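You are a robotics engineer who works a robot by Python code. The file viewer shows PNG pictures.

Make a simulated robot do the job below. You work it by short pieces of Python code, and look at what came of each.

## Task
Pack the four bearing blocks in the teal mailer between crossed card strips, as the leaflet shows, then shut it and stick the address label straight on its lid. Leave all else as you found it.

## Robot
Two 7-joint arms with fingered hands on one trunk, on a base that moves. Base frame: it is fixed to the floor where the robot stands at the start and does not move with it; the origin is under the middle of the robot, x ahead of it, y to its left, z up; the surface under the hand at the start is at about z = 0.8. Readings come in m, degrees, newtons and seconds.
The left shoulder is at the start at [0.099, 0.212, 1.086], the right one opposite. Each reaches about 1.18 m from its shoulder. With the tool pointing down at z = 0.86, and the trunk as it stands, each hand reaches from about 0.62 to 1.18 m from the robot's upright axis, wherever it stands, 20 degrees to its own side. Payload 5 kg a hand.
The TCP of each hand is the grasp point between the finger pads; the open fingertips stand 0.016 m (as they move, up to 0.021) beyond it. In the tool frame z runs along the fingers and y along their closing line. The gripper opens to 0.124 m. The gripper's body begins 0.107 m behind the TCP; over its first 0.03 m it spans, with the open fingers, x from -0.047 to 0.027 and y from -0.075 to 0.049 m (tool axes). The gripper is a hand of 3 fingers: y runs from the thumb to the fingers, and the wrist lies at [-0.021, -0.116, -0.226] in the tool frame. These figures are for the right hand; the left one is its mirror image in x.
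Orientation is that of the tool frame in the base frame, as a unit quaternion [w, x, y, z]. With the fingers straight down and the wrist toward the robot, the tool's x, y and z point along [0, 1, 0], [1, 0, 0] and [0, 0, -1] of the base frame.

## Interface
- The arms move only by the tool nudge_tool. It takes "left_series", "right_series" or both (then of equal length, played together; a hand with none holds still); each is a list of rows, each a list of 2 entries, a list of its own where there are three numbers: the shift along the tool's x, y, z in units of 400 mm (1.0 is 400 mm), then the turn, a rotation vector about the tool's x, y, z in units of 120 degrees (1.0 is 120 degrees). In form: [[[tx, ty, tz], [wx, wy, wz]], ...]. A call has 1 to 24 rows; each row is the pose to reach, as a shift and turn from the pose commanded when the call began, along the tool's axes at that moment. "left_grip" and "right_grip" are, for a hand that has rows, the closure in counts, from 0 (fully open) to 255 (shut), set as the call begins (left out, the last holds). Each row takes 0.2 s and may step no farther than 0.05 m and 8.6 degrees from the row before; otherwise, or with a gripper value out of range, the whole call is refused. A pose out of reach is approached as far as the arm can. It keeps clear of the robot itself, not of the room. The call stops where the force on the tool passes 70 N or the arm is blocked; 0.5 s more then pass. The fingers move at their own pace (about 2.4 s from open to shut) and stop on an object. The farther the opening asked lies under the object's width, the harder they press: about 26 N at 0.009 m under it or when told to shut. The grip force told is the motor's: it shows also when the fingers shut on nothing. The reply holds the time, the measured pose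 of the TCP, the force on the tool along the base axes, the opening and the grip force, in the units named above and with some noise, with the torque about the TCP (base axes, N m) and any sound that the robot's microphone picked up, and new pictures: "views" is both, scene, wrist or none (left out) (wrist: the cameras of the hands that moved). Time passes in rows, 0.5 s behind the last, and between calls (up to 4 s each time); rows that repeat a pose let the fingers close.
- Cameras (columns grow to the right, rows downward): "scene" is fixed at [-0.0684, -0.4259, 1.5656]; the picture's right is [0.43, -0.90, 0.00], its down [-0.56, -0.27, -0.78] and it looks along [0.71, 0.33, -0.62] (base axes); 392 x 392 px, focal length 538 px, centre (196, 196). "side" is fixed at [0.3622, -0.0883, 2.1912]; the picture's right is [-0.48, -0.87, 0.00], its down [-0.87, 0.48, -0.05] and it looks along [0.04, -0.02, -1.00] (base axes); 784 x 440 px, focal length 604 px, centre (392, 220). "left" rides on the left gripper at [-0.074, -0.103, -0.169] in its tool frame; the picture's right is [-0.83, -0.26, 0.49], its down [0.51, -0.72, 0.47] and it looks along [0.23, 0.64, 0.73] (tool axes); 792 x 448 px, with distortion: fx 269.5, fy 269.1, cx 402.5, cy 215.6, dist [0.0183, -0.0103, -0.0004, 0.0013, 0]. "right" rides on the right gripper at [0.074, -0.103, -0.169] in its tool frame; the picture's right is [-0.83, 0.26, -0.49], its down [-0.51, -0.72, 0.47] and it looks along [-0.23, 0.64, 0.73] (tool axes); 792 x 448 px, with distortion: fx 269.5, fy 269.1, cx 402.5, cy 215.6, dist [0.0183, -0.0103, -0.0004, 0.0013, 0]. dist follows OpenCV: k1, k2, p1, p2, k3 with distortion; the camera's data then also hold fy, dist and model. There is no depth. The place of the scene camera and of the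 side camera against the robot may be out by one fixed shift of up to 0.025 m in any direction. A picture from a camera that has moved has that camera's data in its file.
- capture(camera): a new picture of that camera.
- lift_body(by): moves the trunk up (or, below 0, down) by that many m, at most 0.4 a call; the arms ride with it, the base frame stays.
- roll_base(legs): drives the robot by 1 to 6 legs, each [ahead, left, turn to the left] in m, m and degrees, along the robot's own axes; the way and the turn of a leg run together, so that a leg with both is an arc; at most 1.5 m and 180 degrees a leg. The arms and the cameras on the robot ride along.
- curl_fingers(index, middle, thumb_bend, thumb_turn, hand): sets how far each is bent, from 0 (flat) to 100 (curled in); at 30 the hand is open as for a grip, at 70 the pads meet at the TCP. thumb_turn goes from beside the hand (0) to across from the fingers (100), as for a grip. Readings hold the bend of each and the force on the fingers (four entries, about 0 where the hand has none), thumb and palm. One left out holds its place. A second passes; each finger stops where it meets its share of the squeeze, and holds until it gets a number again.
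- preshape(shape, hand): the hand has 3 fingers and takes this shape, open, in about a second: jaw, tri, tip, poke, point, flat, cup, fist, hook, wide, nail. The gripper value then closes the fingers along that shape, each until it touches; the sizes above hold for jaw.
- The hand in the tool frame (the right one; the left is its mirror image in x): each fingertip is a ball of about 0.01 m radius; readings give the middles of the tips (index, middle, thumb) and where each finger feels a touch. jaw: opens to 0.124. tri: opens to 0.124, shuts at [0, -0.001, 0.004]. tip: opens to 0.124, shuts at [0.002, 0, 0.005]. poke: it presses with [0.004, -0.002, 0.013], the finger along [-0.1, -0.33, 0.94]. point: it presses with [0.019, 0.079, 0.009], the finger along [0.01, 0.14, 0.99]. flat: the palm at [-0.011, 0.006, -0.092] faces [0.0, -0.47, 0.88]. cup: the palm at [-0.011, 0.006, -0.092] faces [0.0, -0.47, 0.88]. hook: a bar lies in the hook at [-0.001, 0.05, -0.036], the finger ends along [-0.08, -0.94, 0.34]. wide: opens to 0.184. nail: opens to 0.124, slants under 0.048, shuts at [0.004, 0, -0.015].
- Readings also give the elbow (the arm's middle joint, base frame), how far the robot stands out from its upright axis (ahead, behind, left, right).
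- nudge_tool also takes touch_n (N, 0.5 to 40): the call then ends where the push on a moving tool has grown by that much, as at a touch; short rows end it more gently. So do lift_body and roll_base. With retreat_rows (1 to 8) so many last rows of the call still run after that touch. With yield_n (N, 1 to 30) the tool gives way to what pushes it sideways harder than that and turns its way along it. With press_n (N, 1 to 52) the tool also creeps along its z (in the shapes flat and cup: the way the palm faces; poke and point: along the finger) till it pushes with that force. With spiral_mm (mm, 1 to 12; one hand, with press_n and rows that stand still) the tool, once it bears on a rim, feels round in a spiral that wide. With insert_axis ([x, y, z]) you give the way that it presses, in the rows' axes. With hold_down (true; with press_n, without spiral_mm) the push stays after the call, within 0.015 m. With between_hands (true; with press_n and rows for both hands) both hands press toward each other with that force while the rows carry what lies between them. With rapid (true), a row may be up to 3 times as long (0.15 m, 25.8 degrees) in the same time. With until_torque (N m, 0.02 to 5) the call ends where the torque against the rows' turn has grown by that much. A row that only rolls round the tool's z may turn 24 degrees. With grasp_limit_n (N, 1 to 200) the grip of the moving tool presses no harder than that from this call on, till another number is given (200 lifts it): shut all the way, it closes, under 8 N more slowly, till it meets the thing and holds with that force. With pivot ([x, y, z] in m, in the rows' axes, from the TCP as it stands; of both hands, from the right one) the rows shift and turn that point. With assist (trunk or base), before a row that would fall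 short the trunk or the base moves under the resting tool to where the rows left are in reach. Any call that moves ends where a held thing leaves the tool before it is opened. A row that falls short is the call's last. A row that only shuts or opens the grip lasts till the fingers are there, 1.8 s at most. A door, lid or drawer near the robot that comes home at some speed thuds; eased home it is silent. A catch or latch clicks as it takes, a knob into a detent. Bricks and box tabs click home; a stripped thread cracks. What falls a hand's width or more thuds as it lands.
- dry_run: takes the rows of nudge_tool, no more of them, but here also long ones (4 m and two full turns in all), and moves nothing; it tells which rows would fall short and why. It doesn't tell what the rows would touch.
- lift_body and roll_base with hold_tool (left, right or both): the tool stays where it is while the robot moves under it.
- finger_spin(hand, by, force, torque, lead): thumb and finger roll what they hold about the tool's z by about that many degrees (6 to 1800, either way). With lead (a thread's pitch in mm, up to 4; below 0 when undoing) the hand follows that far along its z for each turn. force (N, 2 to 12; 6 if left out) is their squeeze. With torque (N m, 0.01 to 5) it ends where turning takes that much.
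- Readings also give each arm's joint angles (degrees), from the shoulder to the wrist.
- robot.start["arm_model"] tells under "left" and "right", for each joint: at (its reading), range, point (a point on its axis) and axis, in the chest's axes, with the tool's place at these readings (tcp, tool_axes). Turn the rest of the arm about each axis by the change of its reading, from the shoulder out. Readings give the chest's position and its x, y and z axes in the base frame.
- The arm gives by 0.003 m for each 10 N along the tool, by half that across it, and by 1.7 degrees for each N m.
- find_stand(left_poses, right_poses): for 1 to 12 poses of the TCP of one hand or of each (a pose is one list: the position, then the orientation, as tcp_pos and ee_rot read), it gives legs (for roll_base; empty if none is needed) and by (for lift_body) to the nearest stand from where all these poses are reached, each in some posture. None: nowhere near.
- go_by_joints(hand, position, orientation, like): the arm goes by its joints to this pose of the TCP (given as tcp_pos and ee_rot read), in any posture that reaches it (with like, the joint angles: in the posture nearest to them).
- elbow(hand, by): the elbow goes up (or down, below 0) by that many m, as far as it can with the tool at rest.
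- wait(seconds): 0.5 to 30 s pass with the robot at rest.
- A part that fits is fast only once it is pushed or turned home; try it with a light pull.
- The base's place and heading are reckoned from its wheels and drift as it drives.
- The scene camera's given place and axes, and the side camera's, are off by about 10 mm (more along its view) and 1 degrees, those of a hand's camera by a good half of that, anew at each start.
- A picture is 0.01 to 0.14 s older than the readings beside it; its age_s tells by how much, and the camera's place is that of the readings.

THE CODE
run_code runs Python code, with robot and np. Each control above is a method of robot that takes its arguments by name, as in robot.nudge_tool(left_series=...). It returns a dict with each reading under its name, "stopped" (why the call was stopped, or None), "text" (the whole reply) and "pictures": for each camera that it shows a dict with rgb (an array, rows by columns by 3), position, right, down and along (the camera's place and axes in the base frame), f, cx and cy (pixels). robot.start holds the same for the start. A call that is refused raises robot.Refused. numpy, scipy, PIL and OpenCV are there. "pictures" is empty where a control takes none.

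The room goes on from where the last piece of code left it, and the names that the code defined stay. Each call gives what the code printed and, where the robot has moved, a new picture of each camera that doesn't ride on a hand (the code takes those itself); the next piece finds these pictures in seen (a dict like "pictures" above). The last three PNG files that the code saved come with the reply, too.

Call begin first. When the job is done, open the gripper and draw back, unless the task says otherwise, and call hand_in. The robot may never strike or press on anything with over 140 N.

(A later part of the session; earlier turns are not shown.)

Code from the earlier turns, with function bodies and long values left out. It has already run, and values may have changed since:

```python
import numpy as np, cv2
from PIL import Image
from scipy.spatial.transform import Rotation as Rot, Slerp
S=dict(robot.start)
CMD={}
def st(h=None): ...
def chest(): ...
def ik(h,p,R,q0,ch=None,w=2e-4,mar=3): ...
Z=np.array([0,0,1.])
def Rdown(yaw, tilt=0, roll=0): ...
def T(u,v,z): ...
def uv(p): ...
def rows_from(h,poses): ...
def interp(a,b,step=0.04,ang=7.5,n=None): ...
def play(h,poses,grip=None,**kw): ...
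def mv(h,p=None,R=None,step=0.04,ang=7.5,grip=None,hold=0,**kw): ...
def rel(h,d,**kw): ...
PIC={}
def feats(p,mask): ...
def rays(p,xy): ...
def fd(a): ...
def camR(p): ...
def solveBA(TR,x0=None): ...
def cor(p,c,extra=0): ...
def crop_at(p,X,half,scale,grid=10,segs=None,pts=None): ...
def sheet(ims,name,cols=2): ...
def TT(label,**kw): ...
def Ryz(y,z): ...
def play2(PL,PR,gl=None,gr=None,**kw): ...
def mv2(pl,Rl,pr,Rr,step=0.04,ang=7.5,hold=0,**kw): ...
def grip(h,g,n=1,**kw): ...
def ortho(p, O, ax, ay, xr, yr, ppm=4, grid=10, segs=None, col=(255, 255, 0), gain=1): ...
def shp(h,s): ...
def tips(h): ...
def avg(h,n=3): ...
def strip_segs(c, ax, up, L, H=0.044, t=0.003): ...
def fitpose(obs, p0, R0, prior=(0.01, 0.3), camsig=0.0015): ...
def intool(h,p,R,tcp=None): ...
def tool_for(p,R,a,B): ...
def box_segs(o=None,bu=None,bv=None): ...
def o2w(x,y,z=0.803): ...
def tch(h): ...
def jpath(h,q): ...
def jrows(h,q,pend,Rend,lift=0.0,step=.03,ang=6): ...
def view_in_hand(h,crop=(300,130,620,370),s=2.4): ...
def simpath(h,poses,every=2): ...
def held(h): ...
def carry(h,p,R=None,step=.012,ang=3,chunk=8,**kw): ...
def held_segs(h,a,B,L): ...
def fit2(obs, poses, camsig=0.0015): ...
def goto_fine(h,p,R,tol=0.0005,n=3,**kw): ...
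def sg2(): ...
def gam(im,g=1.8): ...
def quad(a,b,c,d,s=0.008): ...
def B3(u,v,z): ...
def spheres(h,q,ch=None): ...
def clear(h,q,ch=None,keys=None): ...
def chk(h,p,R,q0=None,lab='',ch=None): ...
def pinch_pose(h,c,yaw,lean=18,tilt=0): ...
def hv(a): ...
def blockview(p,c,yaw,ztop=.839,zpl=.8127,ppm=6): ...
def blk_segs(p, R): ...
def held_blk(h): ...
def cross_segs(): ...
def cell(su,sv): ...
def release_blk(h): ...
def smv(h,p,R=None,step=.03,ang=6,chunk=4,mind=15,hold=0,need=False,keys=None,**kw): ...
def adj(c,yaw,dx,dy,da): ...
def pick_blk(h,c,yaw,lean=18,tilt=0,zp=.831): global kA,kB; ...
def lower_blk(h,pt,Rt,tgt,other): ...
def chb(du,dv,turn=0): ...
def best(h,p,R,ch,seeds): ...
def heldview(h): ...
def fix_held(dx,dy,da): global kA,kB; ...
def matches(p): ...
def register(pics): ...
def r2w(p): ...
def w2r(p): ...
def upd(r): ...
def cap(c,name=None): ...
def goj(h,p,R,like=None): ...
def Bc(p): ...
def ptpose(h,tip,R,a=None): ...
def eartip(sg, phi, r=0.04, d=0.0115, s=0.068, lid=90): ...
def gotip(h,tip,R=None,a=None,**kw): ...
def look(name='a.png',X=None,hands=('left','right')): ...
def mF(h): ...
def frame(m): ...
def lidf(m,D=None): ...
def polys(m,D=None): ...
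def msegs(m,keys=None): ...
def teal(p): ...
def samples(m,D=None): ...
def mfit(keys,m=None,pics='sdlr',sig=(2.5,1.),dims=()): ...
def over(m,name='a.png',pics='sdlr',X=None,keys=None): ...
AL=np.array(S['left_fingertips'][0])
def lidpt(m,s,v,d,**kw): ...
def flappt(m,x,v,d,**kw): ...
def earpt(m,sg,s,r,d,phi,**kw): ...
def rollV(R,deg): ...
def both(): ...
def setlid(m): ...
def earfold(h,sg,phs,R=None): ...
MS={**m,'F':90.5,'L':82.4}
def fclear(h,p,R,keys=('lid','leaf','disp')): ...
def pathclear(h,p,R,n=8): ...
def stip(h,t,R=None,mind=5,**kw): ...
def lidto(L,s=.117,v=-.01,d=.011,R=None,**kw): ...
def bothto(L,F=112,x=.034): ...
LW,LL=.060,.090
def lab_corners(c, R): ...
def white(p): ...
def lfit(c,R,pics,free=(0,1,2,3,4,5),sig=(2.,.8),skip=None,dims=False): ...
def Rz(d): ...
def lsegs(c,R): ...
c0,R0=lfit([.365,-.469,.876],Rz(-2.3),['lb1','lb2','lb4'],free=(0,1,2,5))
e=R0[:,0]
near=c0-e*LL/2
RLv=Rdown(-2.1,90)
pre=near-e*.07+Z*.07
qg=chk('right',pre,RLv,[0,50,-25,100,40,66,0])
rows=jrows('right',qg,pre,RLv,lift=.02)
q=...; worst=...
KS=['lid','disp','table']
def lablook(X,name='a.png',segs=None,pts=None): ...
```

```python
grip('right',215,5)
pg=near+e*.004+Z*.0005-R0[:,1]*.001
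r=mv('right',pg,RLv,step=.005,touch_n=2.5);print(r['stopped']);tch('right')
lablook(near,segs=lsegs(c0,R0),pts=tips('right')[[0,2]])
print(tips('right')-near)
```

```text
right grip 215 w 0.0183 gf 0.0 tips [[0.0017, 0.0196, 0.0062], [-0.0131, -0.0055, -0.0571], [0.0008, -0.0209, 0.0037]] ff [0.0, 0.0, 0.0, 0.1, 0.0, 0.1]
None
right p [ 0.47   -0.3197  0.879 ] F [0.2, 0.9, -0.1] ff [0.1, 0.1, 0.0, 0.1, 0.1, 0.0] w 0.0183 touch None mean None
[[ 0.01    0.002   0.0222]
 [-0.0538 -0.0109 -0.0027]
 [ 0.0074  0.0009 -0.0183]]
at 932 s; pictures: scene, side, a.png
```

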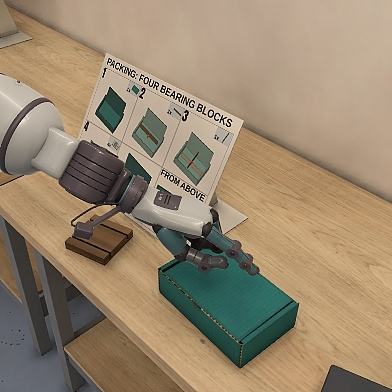

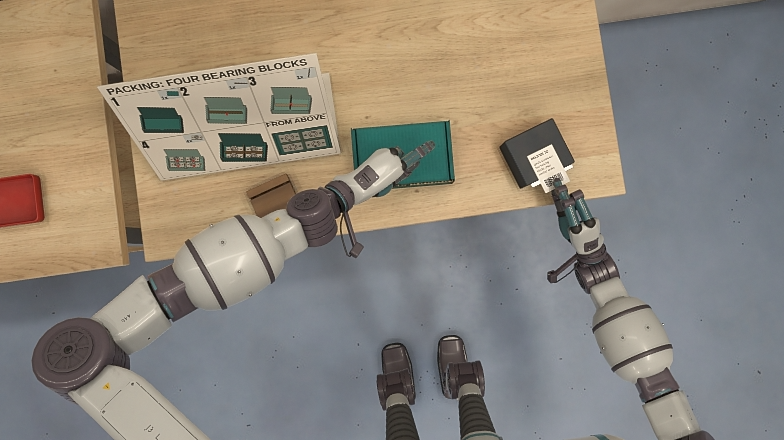

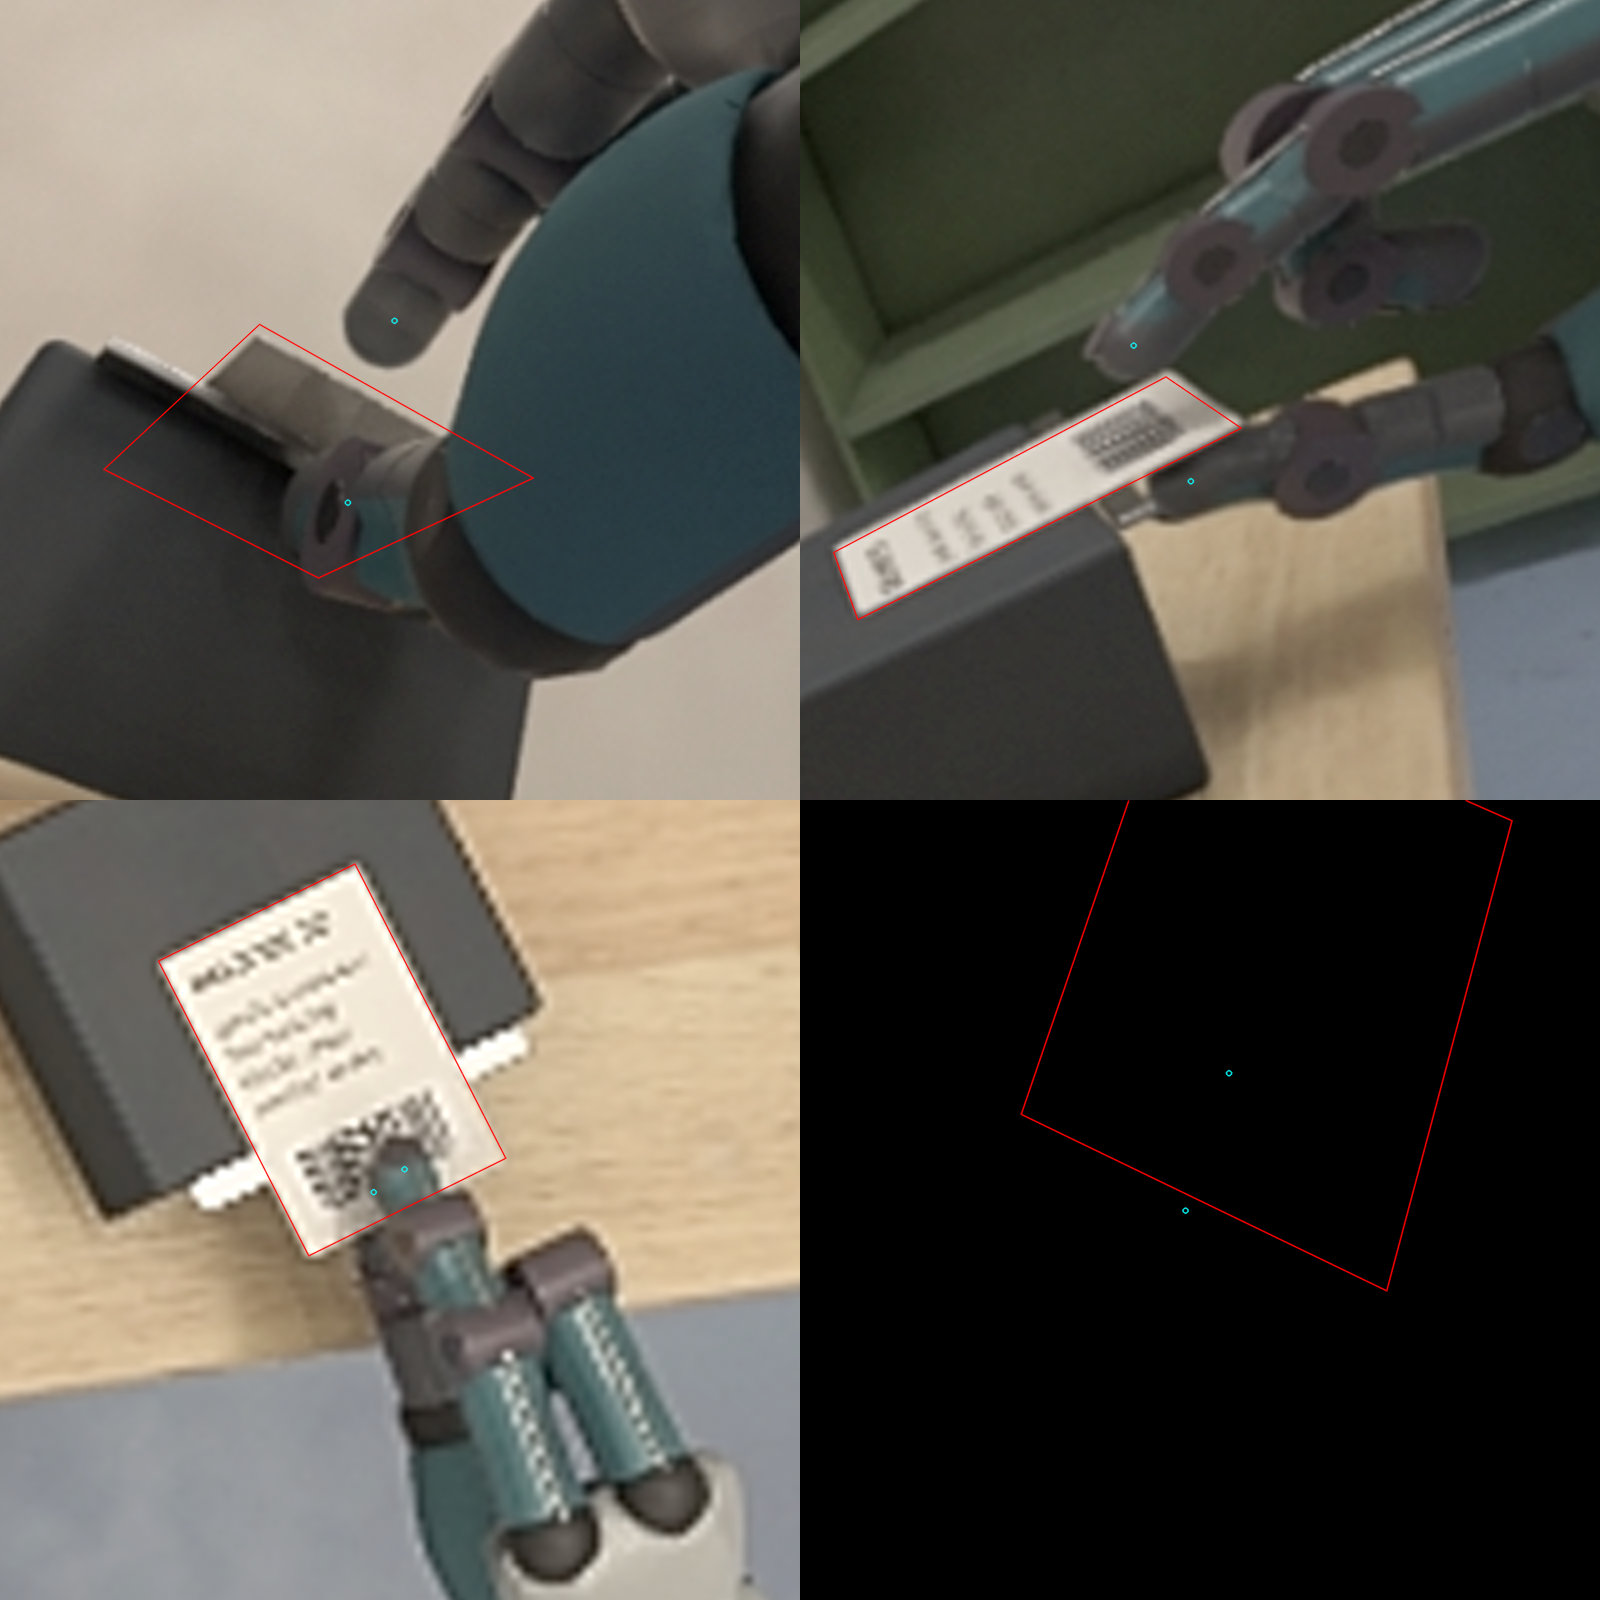

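```python
rel('right',-Z*.0015)
grip('right',235,4,grasp_limit_n=10);grip('right',255,6,grasp_limit_n=10)
print(both());tch('right')
lablook(near,segs=lsegs(c0,R0))
print(tips('right')-near)
```

```text
right grip 235 w 0.0101 gf 0.2 tips [[0.0028, 0.0147, 0.006], [-0.0131, -0.0055, -0.0571], [0.0003, -0.0159, 0.0034]] ff [0.1, 0.0, 0.1, 0.1, 0.1, 0.0]
right grip 255 w 0.0 gf 10.2 tips [[0.0038, 0.0069, 0.0045], [-0.0137, -0.0049, -0.0677], [-0.0002, -0.0072, 0.0034]] ff [9.4, 0.0, 0.0, 0.1, 8.5, 0.0]
('R', array([-0.4 , -0.4 ,  0.47]), [9.5, 0.1, 0.0, 0.0, 8.6, 0.1], 'L', array([-0.04, -0.14, -0.07]), [0.0, 0.0, 0.1, 0.0, 0.0, 0.0])
right p [ 0.4692 -0.3187  0.8767] F [0.9, -0.3, 1.4] ff [9.5, 0.1, 0.0, 0.0, 8.6, 0.1] w 0.0 touch [[0.0021, 0.0005, 0.0048], None, [0.0013, 0.0006, 0.0028]] mean [-0.52, -0.23, 0.47]
[[ 0.0083  0.0055  0.0075]
 [-0.0684 -0.0076 -0.002 ]
 [ 0.0067  0.0013 -0.0069]]
at 936 s; pictures: scene, side, a.png
```

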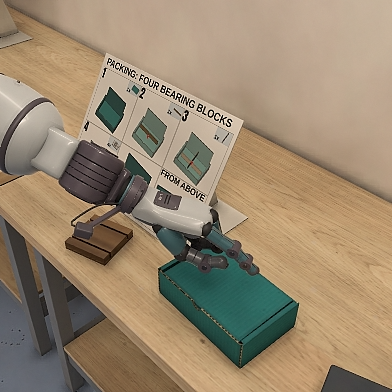

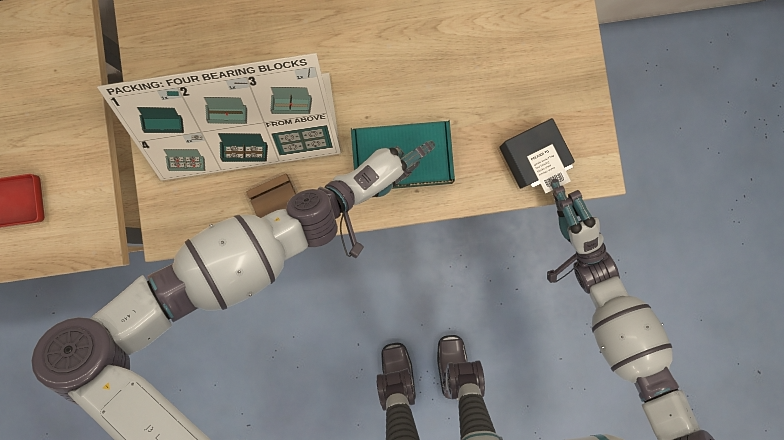

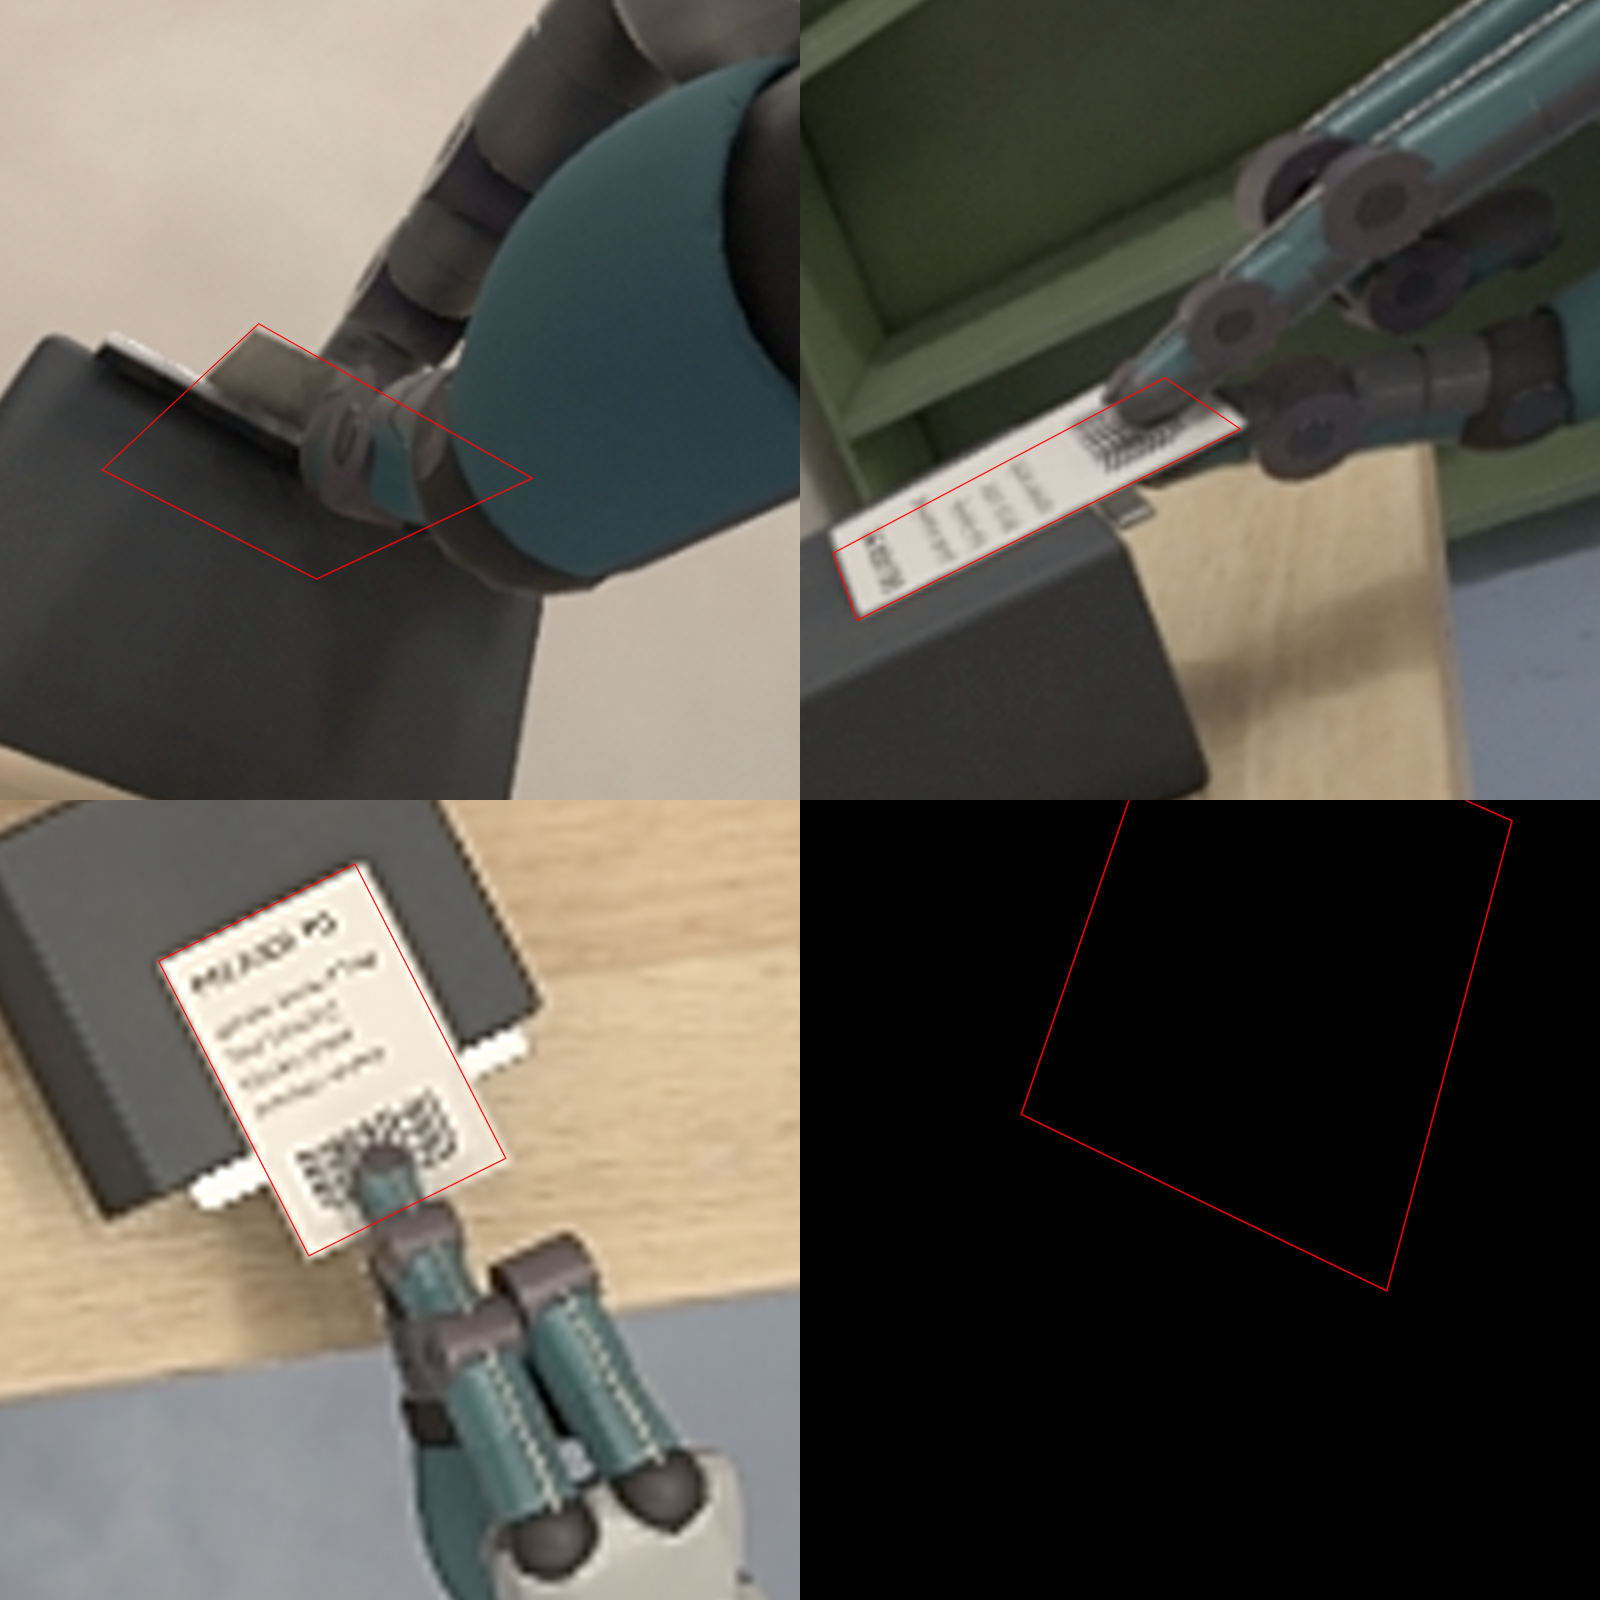

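```python
rel('right',Z*.004-e*.001,step=.001);print(both()[:3])
rel('right',Z*.012-e*.004,step=.003);print(both()[:3])
rel('right',Z*.02,step=.005);print(both()[:3])
lablook(CMD['right'][0]+e*.035)
Image.fromarray(np.asarray(PIC['l']['rgb']).astype(np.uint8)).save('b.png')
```

```text
('R', array([ 0.08, -0.23,  0.11]), [9.1, 0.0, 0.0, 0.0, 8.9, 0.0])
('R', array([ 0.06, -0.42,  0.1 ]), [9.2, 0.1, 0.0, 0.0, 9.4, 0.0])
('R', array([ 0.5 , -0.17,  0.37]), [9.3, 0.1, 0.0, 0.1, 9.4, 0.0])
at 942 s; pictures: scene, side, a.png, b.png
```

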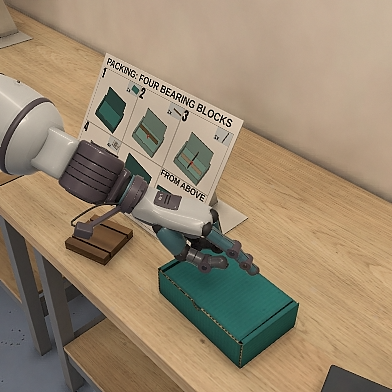

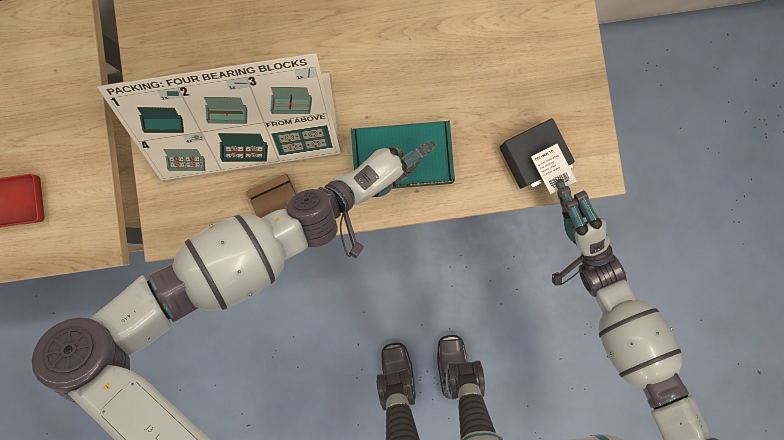

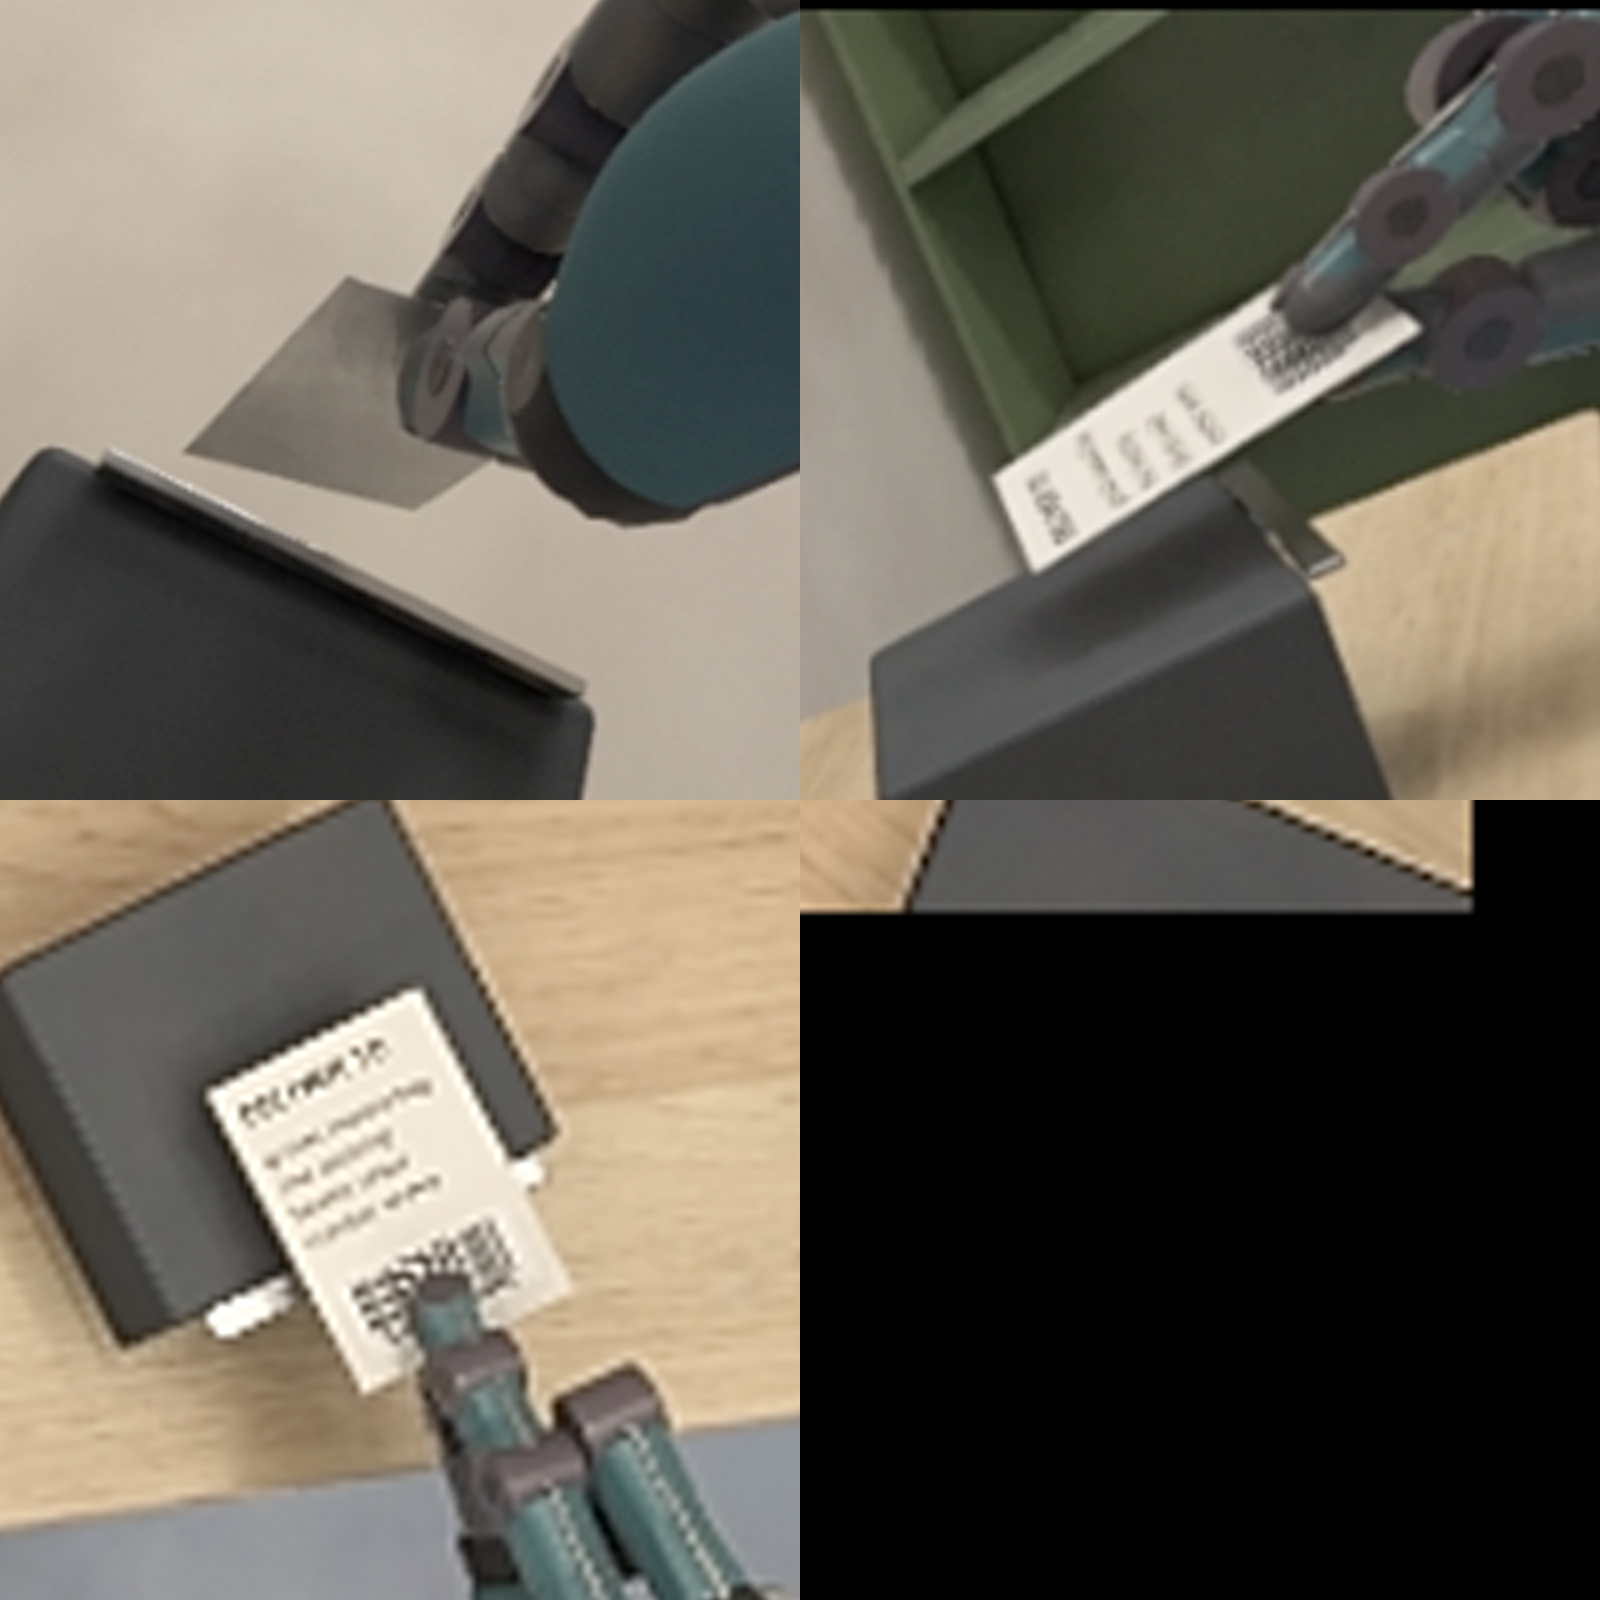

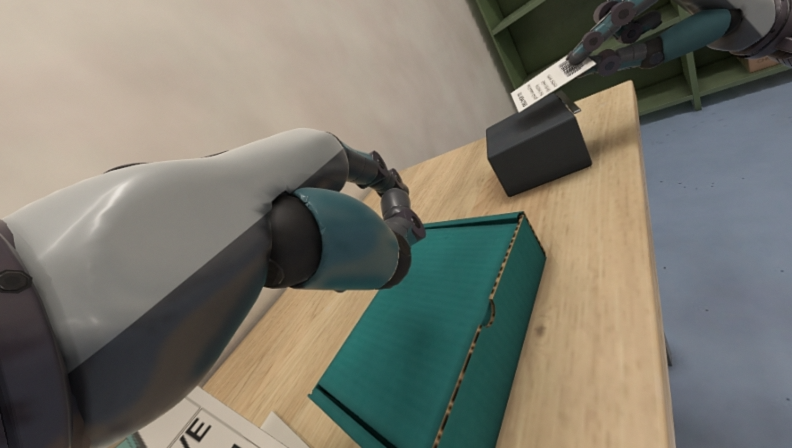

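```python
_white=white
def white(p):
    w=_white(p);return (1-w)*2 if p.get('inv') else w
def Rlab(hd,pit,rol): return Rz(hd)@Rot.from_euler('y',-pit,degrees=True).as_matrix()@Rot.from_euler('x',rol,degrees=True).as_matrix()
PIC['r']['inv']=True
pc,Rc=CMD['right'];Ri=Rlab(-2,-6,-12);ci=pc+Ri[:,0]*.040
c1,R1=lfit(ci,Ri,['l','d','r'],sig=(3,1.5,.8))
c2,R2=lfit(c1,R1,['l','d'],sig=(1.5,.8))
c3,R3=lfit(c1,R1,['r'],sig=(1.5,.8))
aL=Rc.T@(c1-pc);BL_=Rc.T@R1;print(aL,BL_.round(3))
sg=lsegs(c1,R1)
sheet([crop_at(PIC['r'],c1,(100,100),4,grid=0,segs=sg),crop_at(PIC['l'],c1,(80,80),5,grid=0,segs=sg),crop_at(PIC['d'],c1,(50,50),8,grid=0,segs=sg)],'a.png')
```

```text
label c [ 0.3596 -0.4692  0.9114] heading -3.1 pitch -6.6 roll -12.2 size [90. 60.] -21.16
label c [ 0.3595 -0.4679  0.9125] heading -3.0 pitch -4.9 roll -12.6 size [90. 60.] -18.19
label c [ 0.3632 -0.4698  0.9112] heading -3.1 pitch -5.3 roll -11.2 size [90. 60.] -5.92
[0.0005 0.0001 0.0401] [[-0.017  0.977  0.211]
 [-0.115 -0.211  0.971]
 [ 0.993 -0.008  0.116]]
at 942 s; pictures: a.png
```

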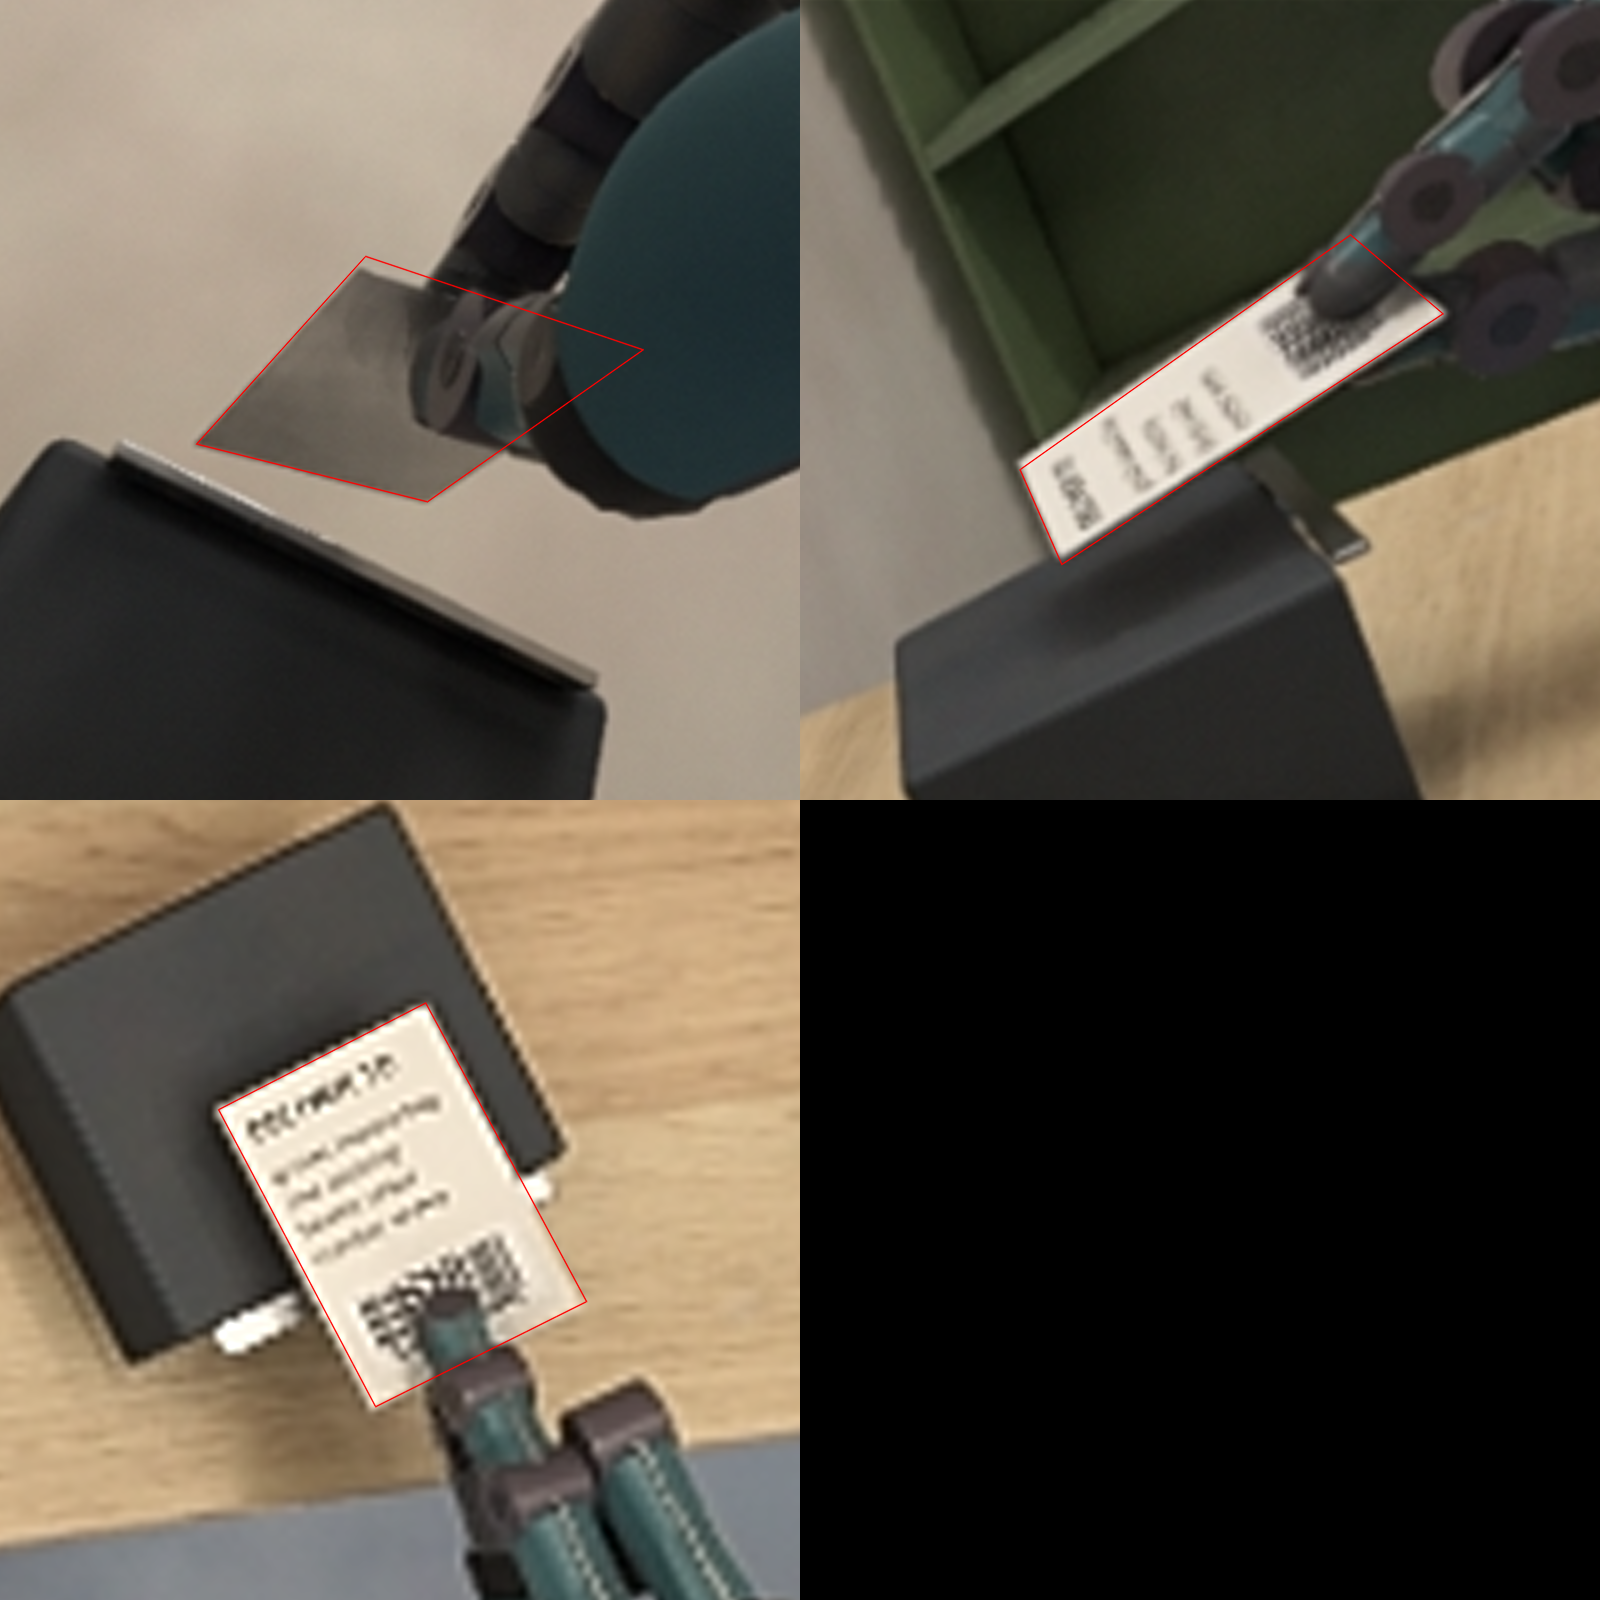

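```python
for pp in (['lb4'],['lb3'],['lb3','lb4','lb2','lb1']):
    mb=mfit(['du','dv','th'],pics=pp,sig=(1.5,.8))
MS.update({k:mb[k] for k in('du','dv','th')});o,bu,bv=frame(MS);HB=np.degrees(np.arctan2(bu[1],bu[0]));print(HB)
ZL=.8625
def laypose(dz,pit=-25,u=.045,v=0.,hd=None,rol=0):
    Rl=Rlab(HB if hd is None else hd,pit,rol);far=o+bu*u+bv*v+Z*(ZL+dz);c=far-Rl[:,0]*LL/2
    return tool_for(c,Rl,aL,BL_)
q=S['right_joint angles']
for dz,pit in((.08,-10),(.03,-25),(0,-25)):
    p_,R_=laypose(dz,pit);q=chk('right',p_,R_,q);print(Bc(p_))
for yaw in(-80,-95):
    R=Rdown(yaw,15);t=o+bu*.033+Z*(ZL+.014);print(fclear('left',t-R@AL,R));chk('left',t-R@AL,R)
Image.fromarray(ortho(PIC['lb4'],o+Z*.865,-bv,bu,(-130,130),(-85,85),ppm=6,gain=1.5)).save('a.png')
```

```text
{'du': 1.6, 'dv': 0.5, 'th': -1.9, 'L': -1.5, 'eR': 90, 'eL': 90, 'F': 90} {} -61.1
{'du': 0.5, 'dv': 0.5, 'th': -2.3, 'L': -1.5, 'eR': 90, 'eL': 90, 'F': 90} {} -61.0
{'du': 0.5, 'dv': 0.3, 'th': -2.2, 'L': -1.5, 'eR': 90, 'eL': 90, 'F': 90} {} -228.2
-23.810618367383285
 right e 0.0000 [  1. -11. -18. 100.  22.  42. -30.] el [-0.11 -0.11  0.88] wr [0.31 0.02 0.85] {'lid': (73, 'thumb'), 'table': (62, 'flange')}
[-0.0389  0.0017  0.9525]
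 right e 0.0000 [ -3. -20. -13. 105.  23.  24. -37.] el [-0.14 -0.05  0.91] wr [0.3  0.02 0.88] {'lid': (70, 'thumb'), 'table': (84, 'flange')}
[-0.0334  0.0015  0.924 ]
 right e 0.0000 [ -2. -18. -13. 102.  23.  28. -35.] el [-0.13 -0.06  0.9 ] wr [0.3  0.02 0.85] {'lid': (53, 'thumb'), 'table': (62, 'flange')}
[-0.0334  0.0015  0.894 ]
{'lid': (2, 'itip'), 'leaf': (65, 'mdip'), 'disp': (216, 'itip')}
 left e 0.0000 [ 103.   44. -127.  102.   26.   -2.   54.] el [0.32 0.53 1.31] wr [0.52 0.24 1.04] {'lid': (21, 'pip'), 'leaf': (80, 'palm2'), 'table': (85, 'pip')}
{'lid': (2, 'itip'), 'leaf': (52, 'mdip'), 'disp': (216, 'itip')}
 left e 0.0001 [ 64.  44. -67.  91.  99. -42. -51.] el [0.24 0.52 1.11] wr [0.59 0.25 1.04] {'lid': (21, 'pip'), 'leaf': (63, 'palm2'), 'table': (85, 'pip')}
at 942 s; pictures: a.png
```

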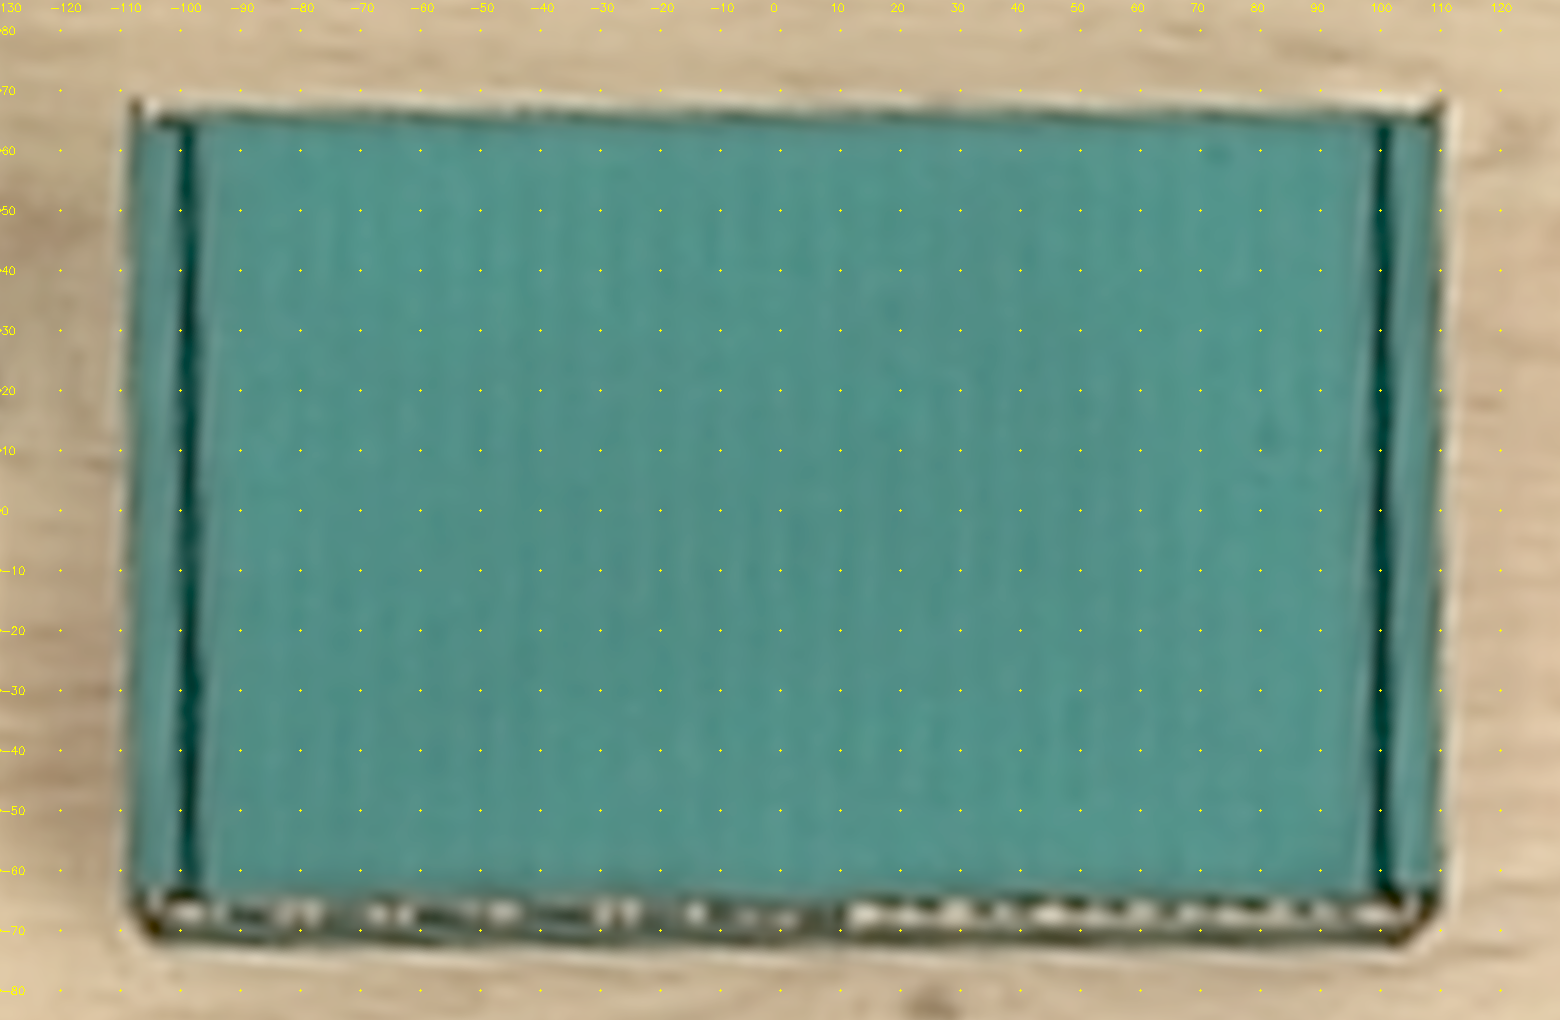

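```python
RN=Rdown(-82,18)
ok=stip('left',o+bu*.02+bv*.115+Z*.94,RN,step=.03)
p1,R1_=laypose(.07,-15,u=.02,v=-.14,hd=-12);p2,R2_=laypose(.05,-25)
print(robot.dry_run(right_series=rows_from('right',[(CMD['right'][0]+Z*.04,CMD['right'][1]),(p1,R1_),(p2,R2_),laypose(0)]))['text'][:400])
def held2(): return S['right_finger forces'][0]>4
def carry2(p,R,step=.012,ang=2.5):
    ps=interp(CMD['right'],(p,R),step,ang)
    for i in range(0,len(ps),6):
        r=play('right',ps[i:i+6]);q=np.array(S['right_joint angles']);cl=clear('right',q,keys=KS)
        if r['stopped'] or np.linalg.norm(CMD['right'][0]-ps[i:i+6][-1][0])>1e-6 or min(v[0] for v in cl.values())<25: print('ended',i,cl);return False
    print(q.round(0),uv(S['right_elbow']).round(2),cl);return True
ok=ok and carry2(CMD['right'][0]+Z*.04,CMD['right'][1]) and carry2(p1,R1_) and carry2(p2,R2_)
def labnow(): p,R=CMD['right'];return p+R@aL,R@BL_
cc,RR=labnow();lablook(cc,segs=lsegs(cc,RR))
```

```text
left {'lid': (67, 'itip'), 'leaf': (66, 'itip'), 'disp': (184, 'itip')}
smv ok, worst (62, 'pip', 'leaf') q [ 119.   51. -144.  103.   30.   14.   51.] el [0.27 0.57 1.4 ]
every row is in reach
right fingertips at the last pose, as now bent (base frame): [[0.524, -0.183, 0.9], [0.448, -0.165, 0.912], [0.518, -0.18, 0.886]]
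[ -9.  38.  -7. 105.  29.  52.   4.] [-0.15 -0.51  0.99] {'lid': (272, 'thumb'), 'disp': (114, 'thumb'), 'table': (103, 'flange')}
[ -4.  10. -11. 113.  32.  29. -17.] [-0.16 -0.29  0.89] {'lid': (112, 'thumb'), 'disp': (118, 'palm1'), 'table': (97, 'flange')}
[  9.   6. -36. 108.  76.  48. -74.] [-0.05 -0.24  0.87] {'lid': (84, 'thumb'), 'disp': (233, 'pip'), 'table': (100, 'flange')}
at 956 s; pictures: scene, side, a.png
```

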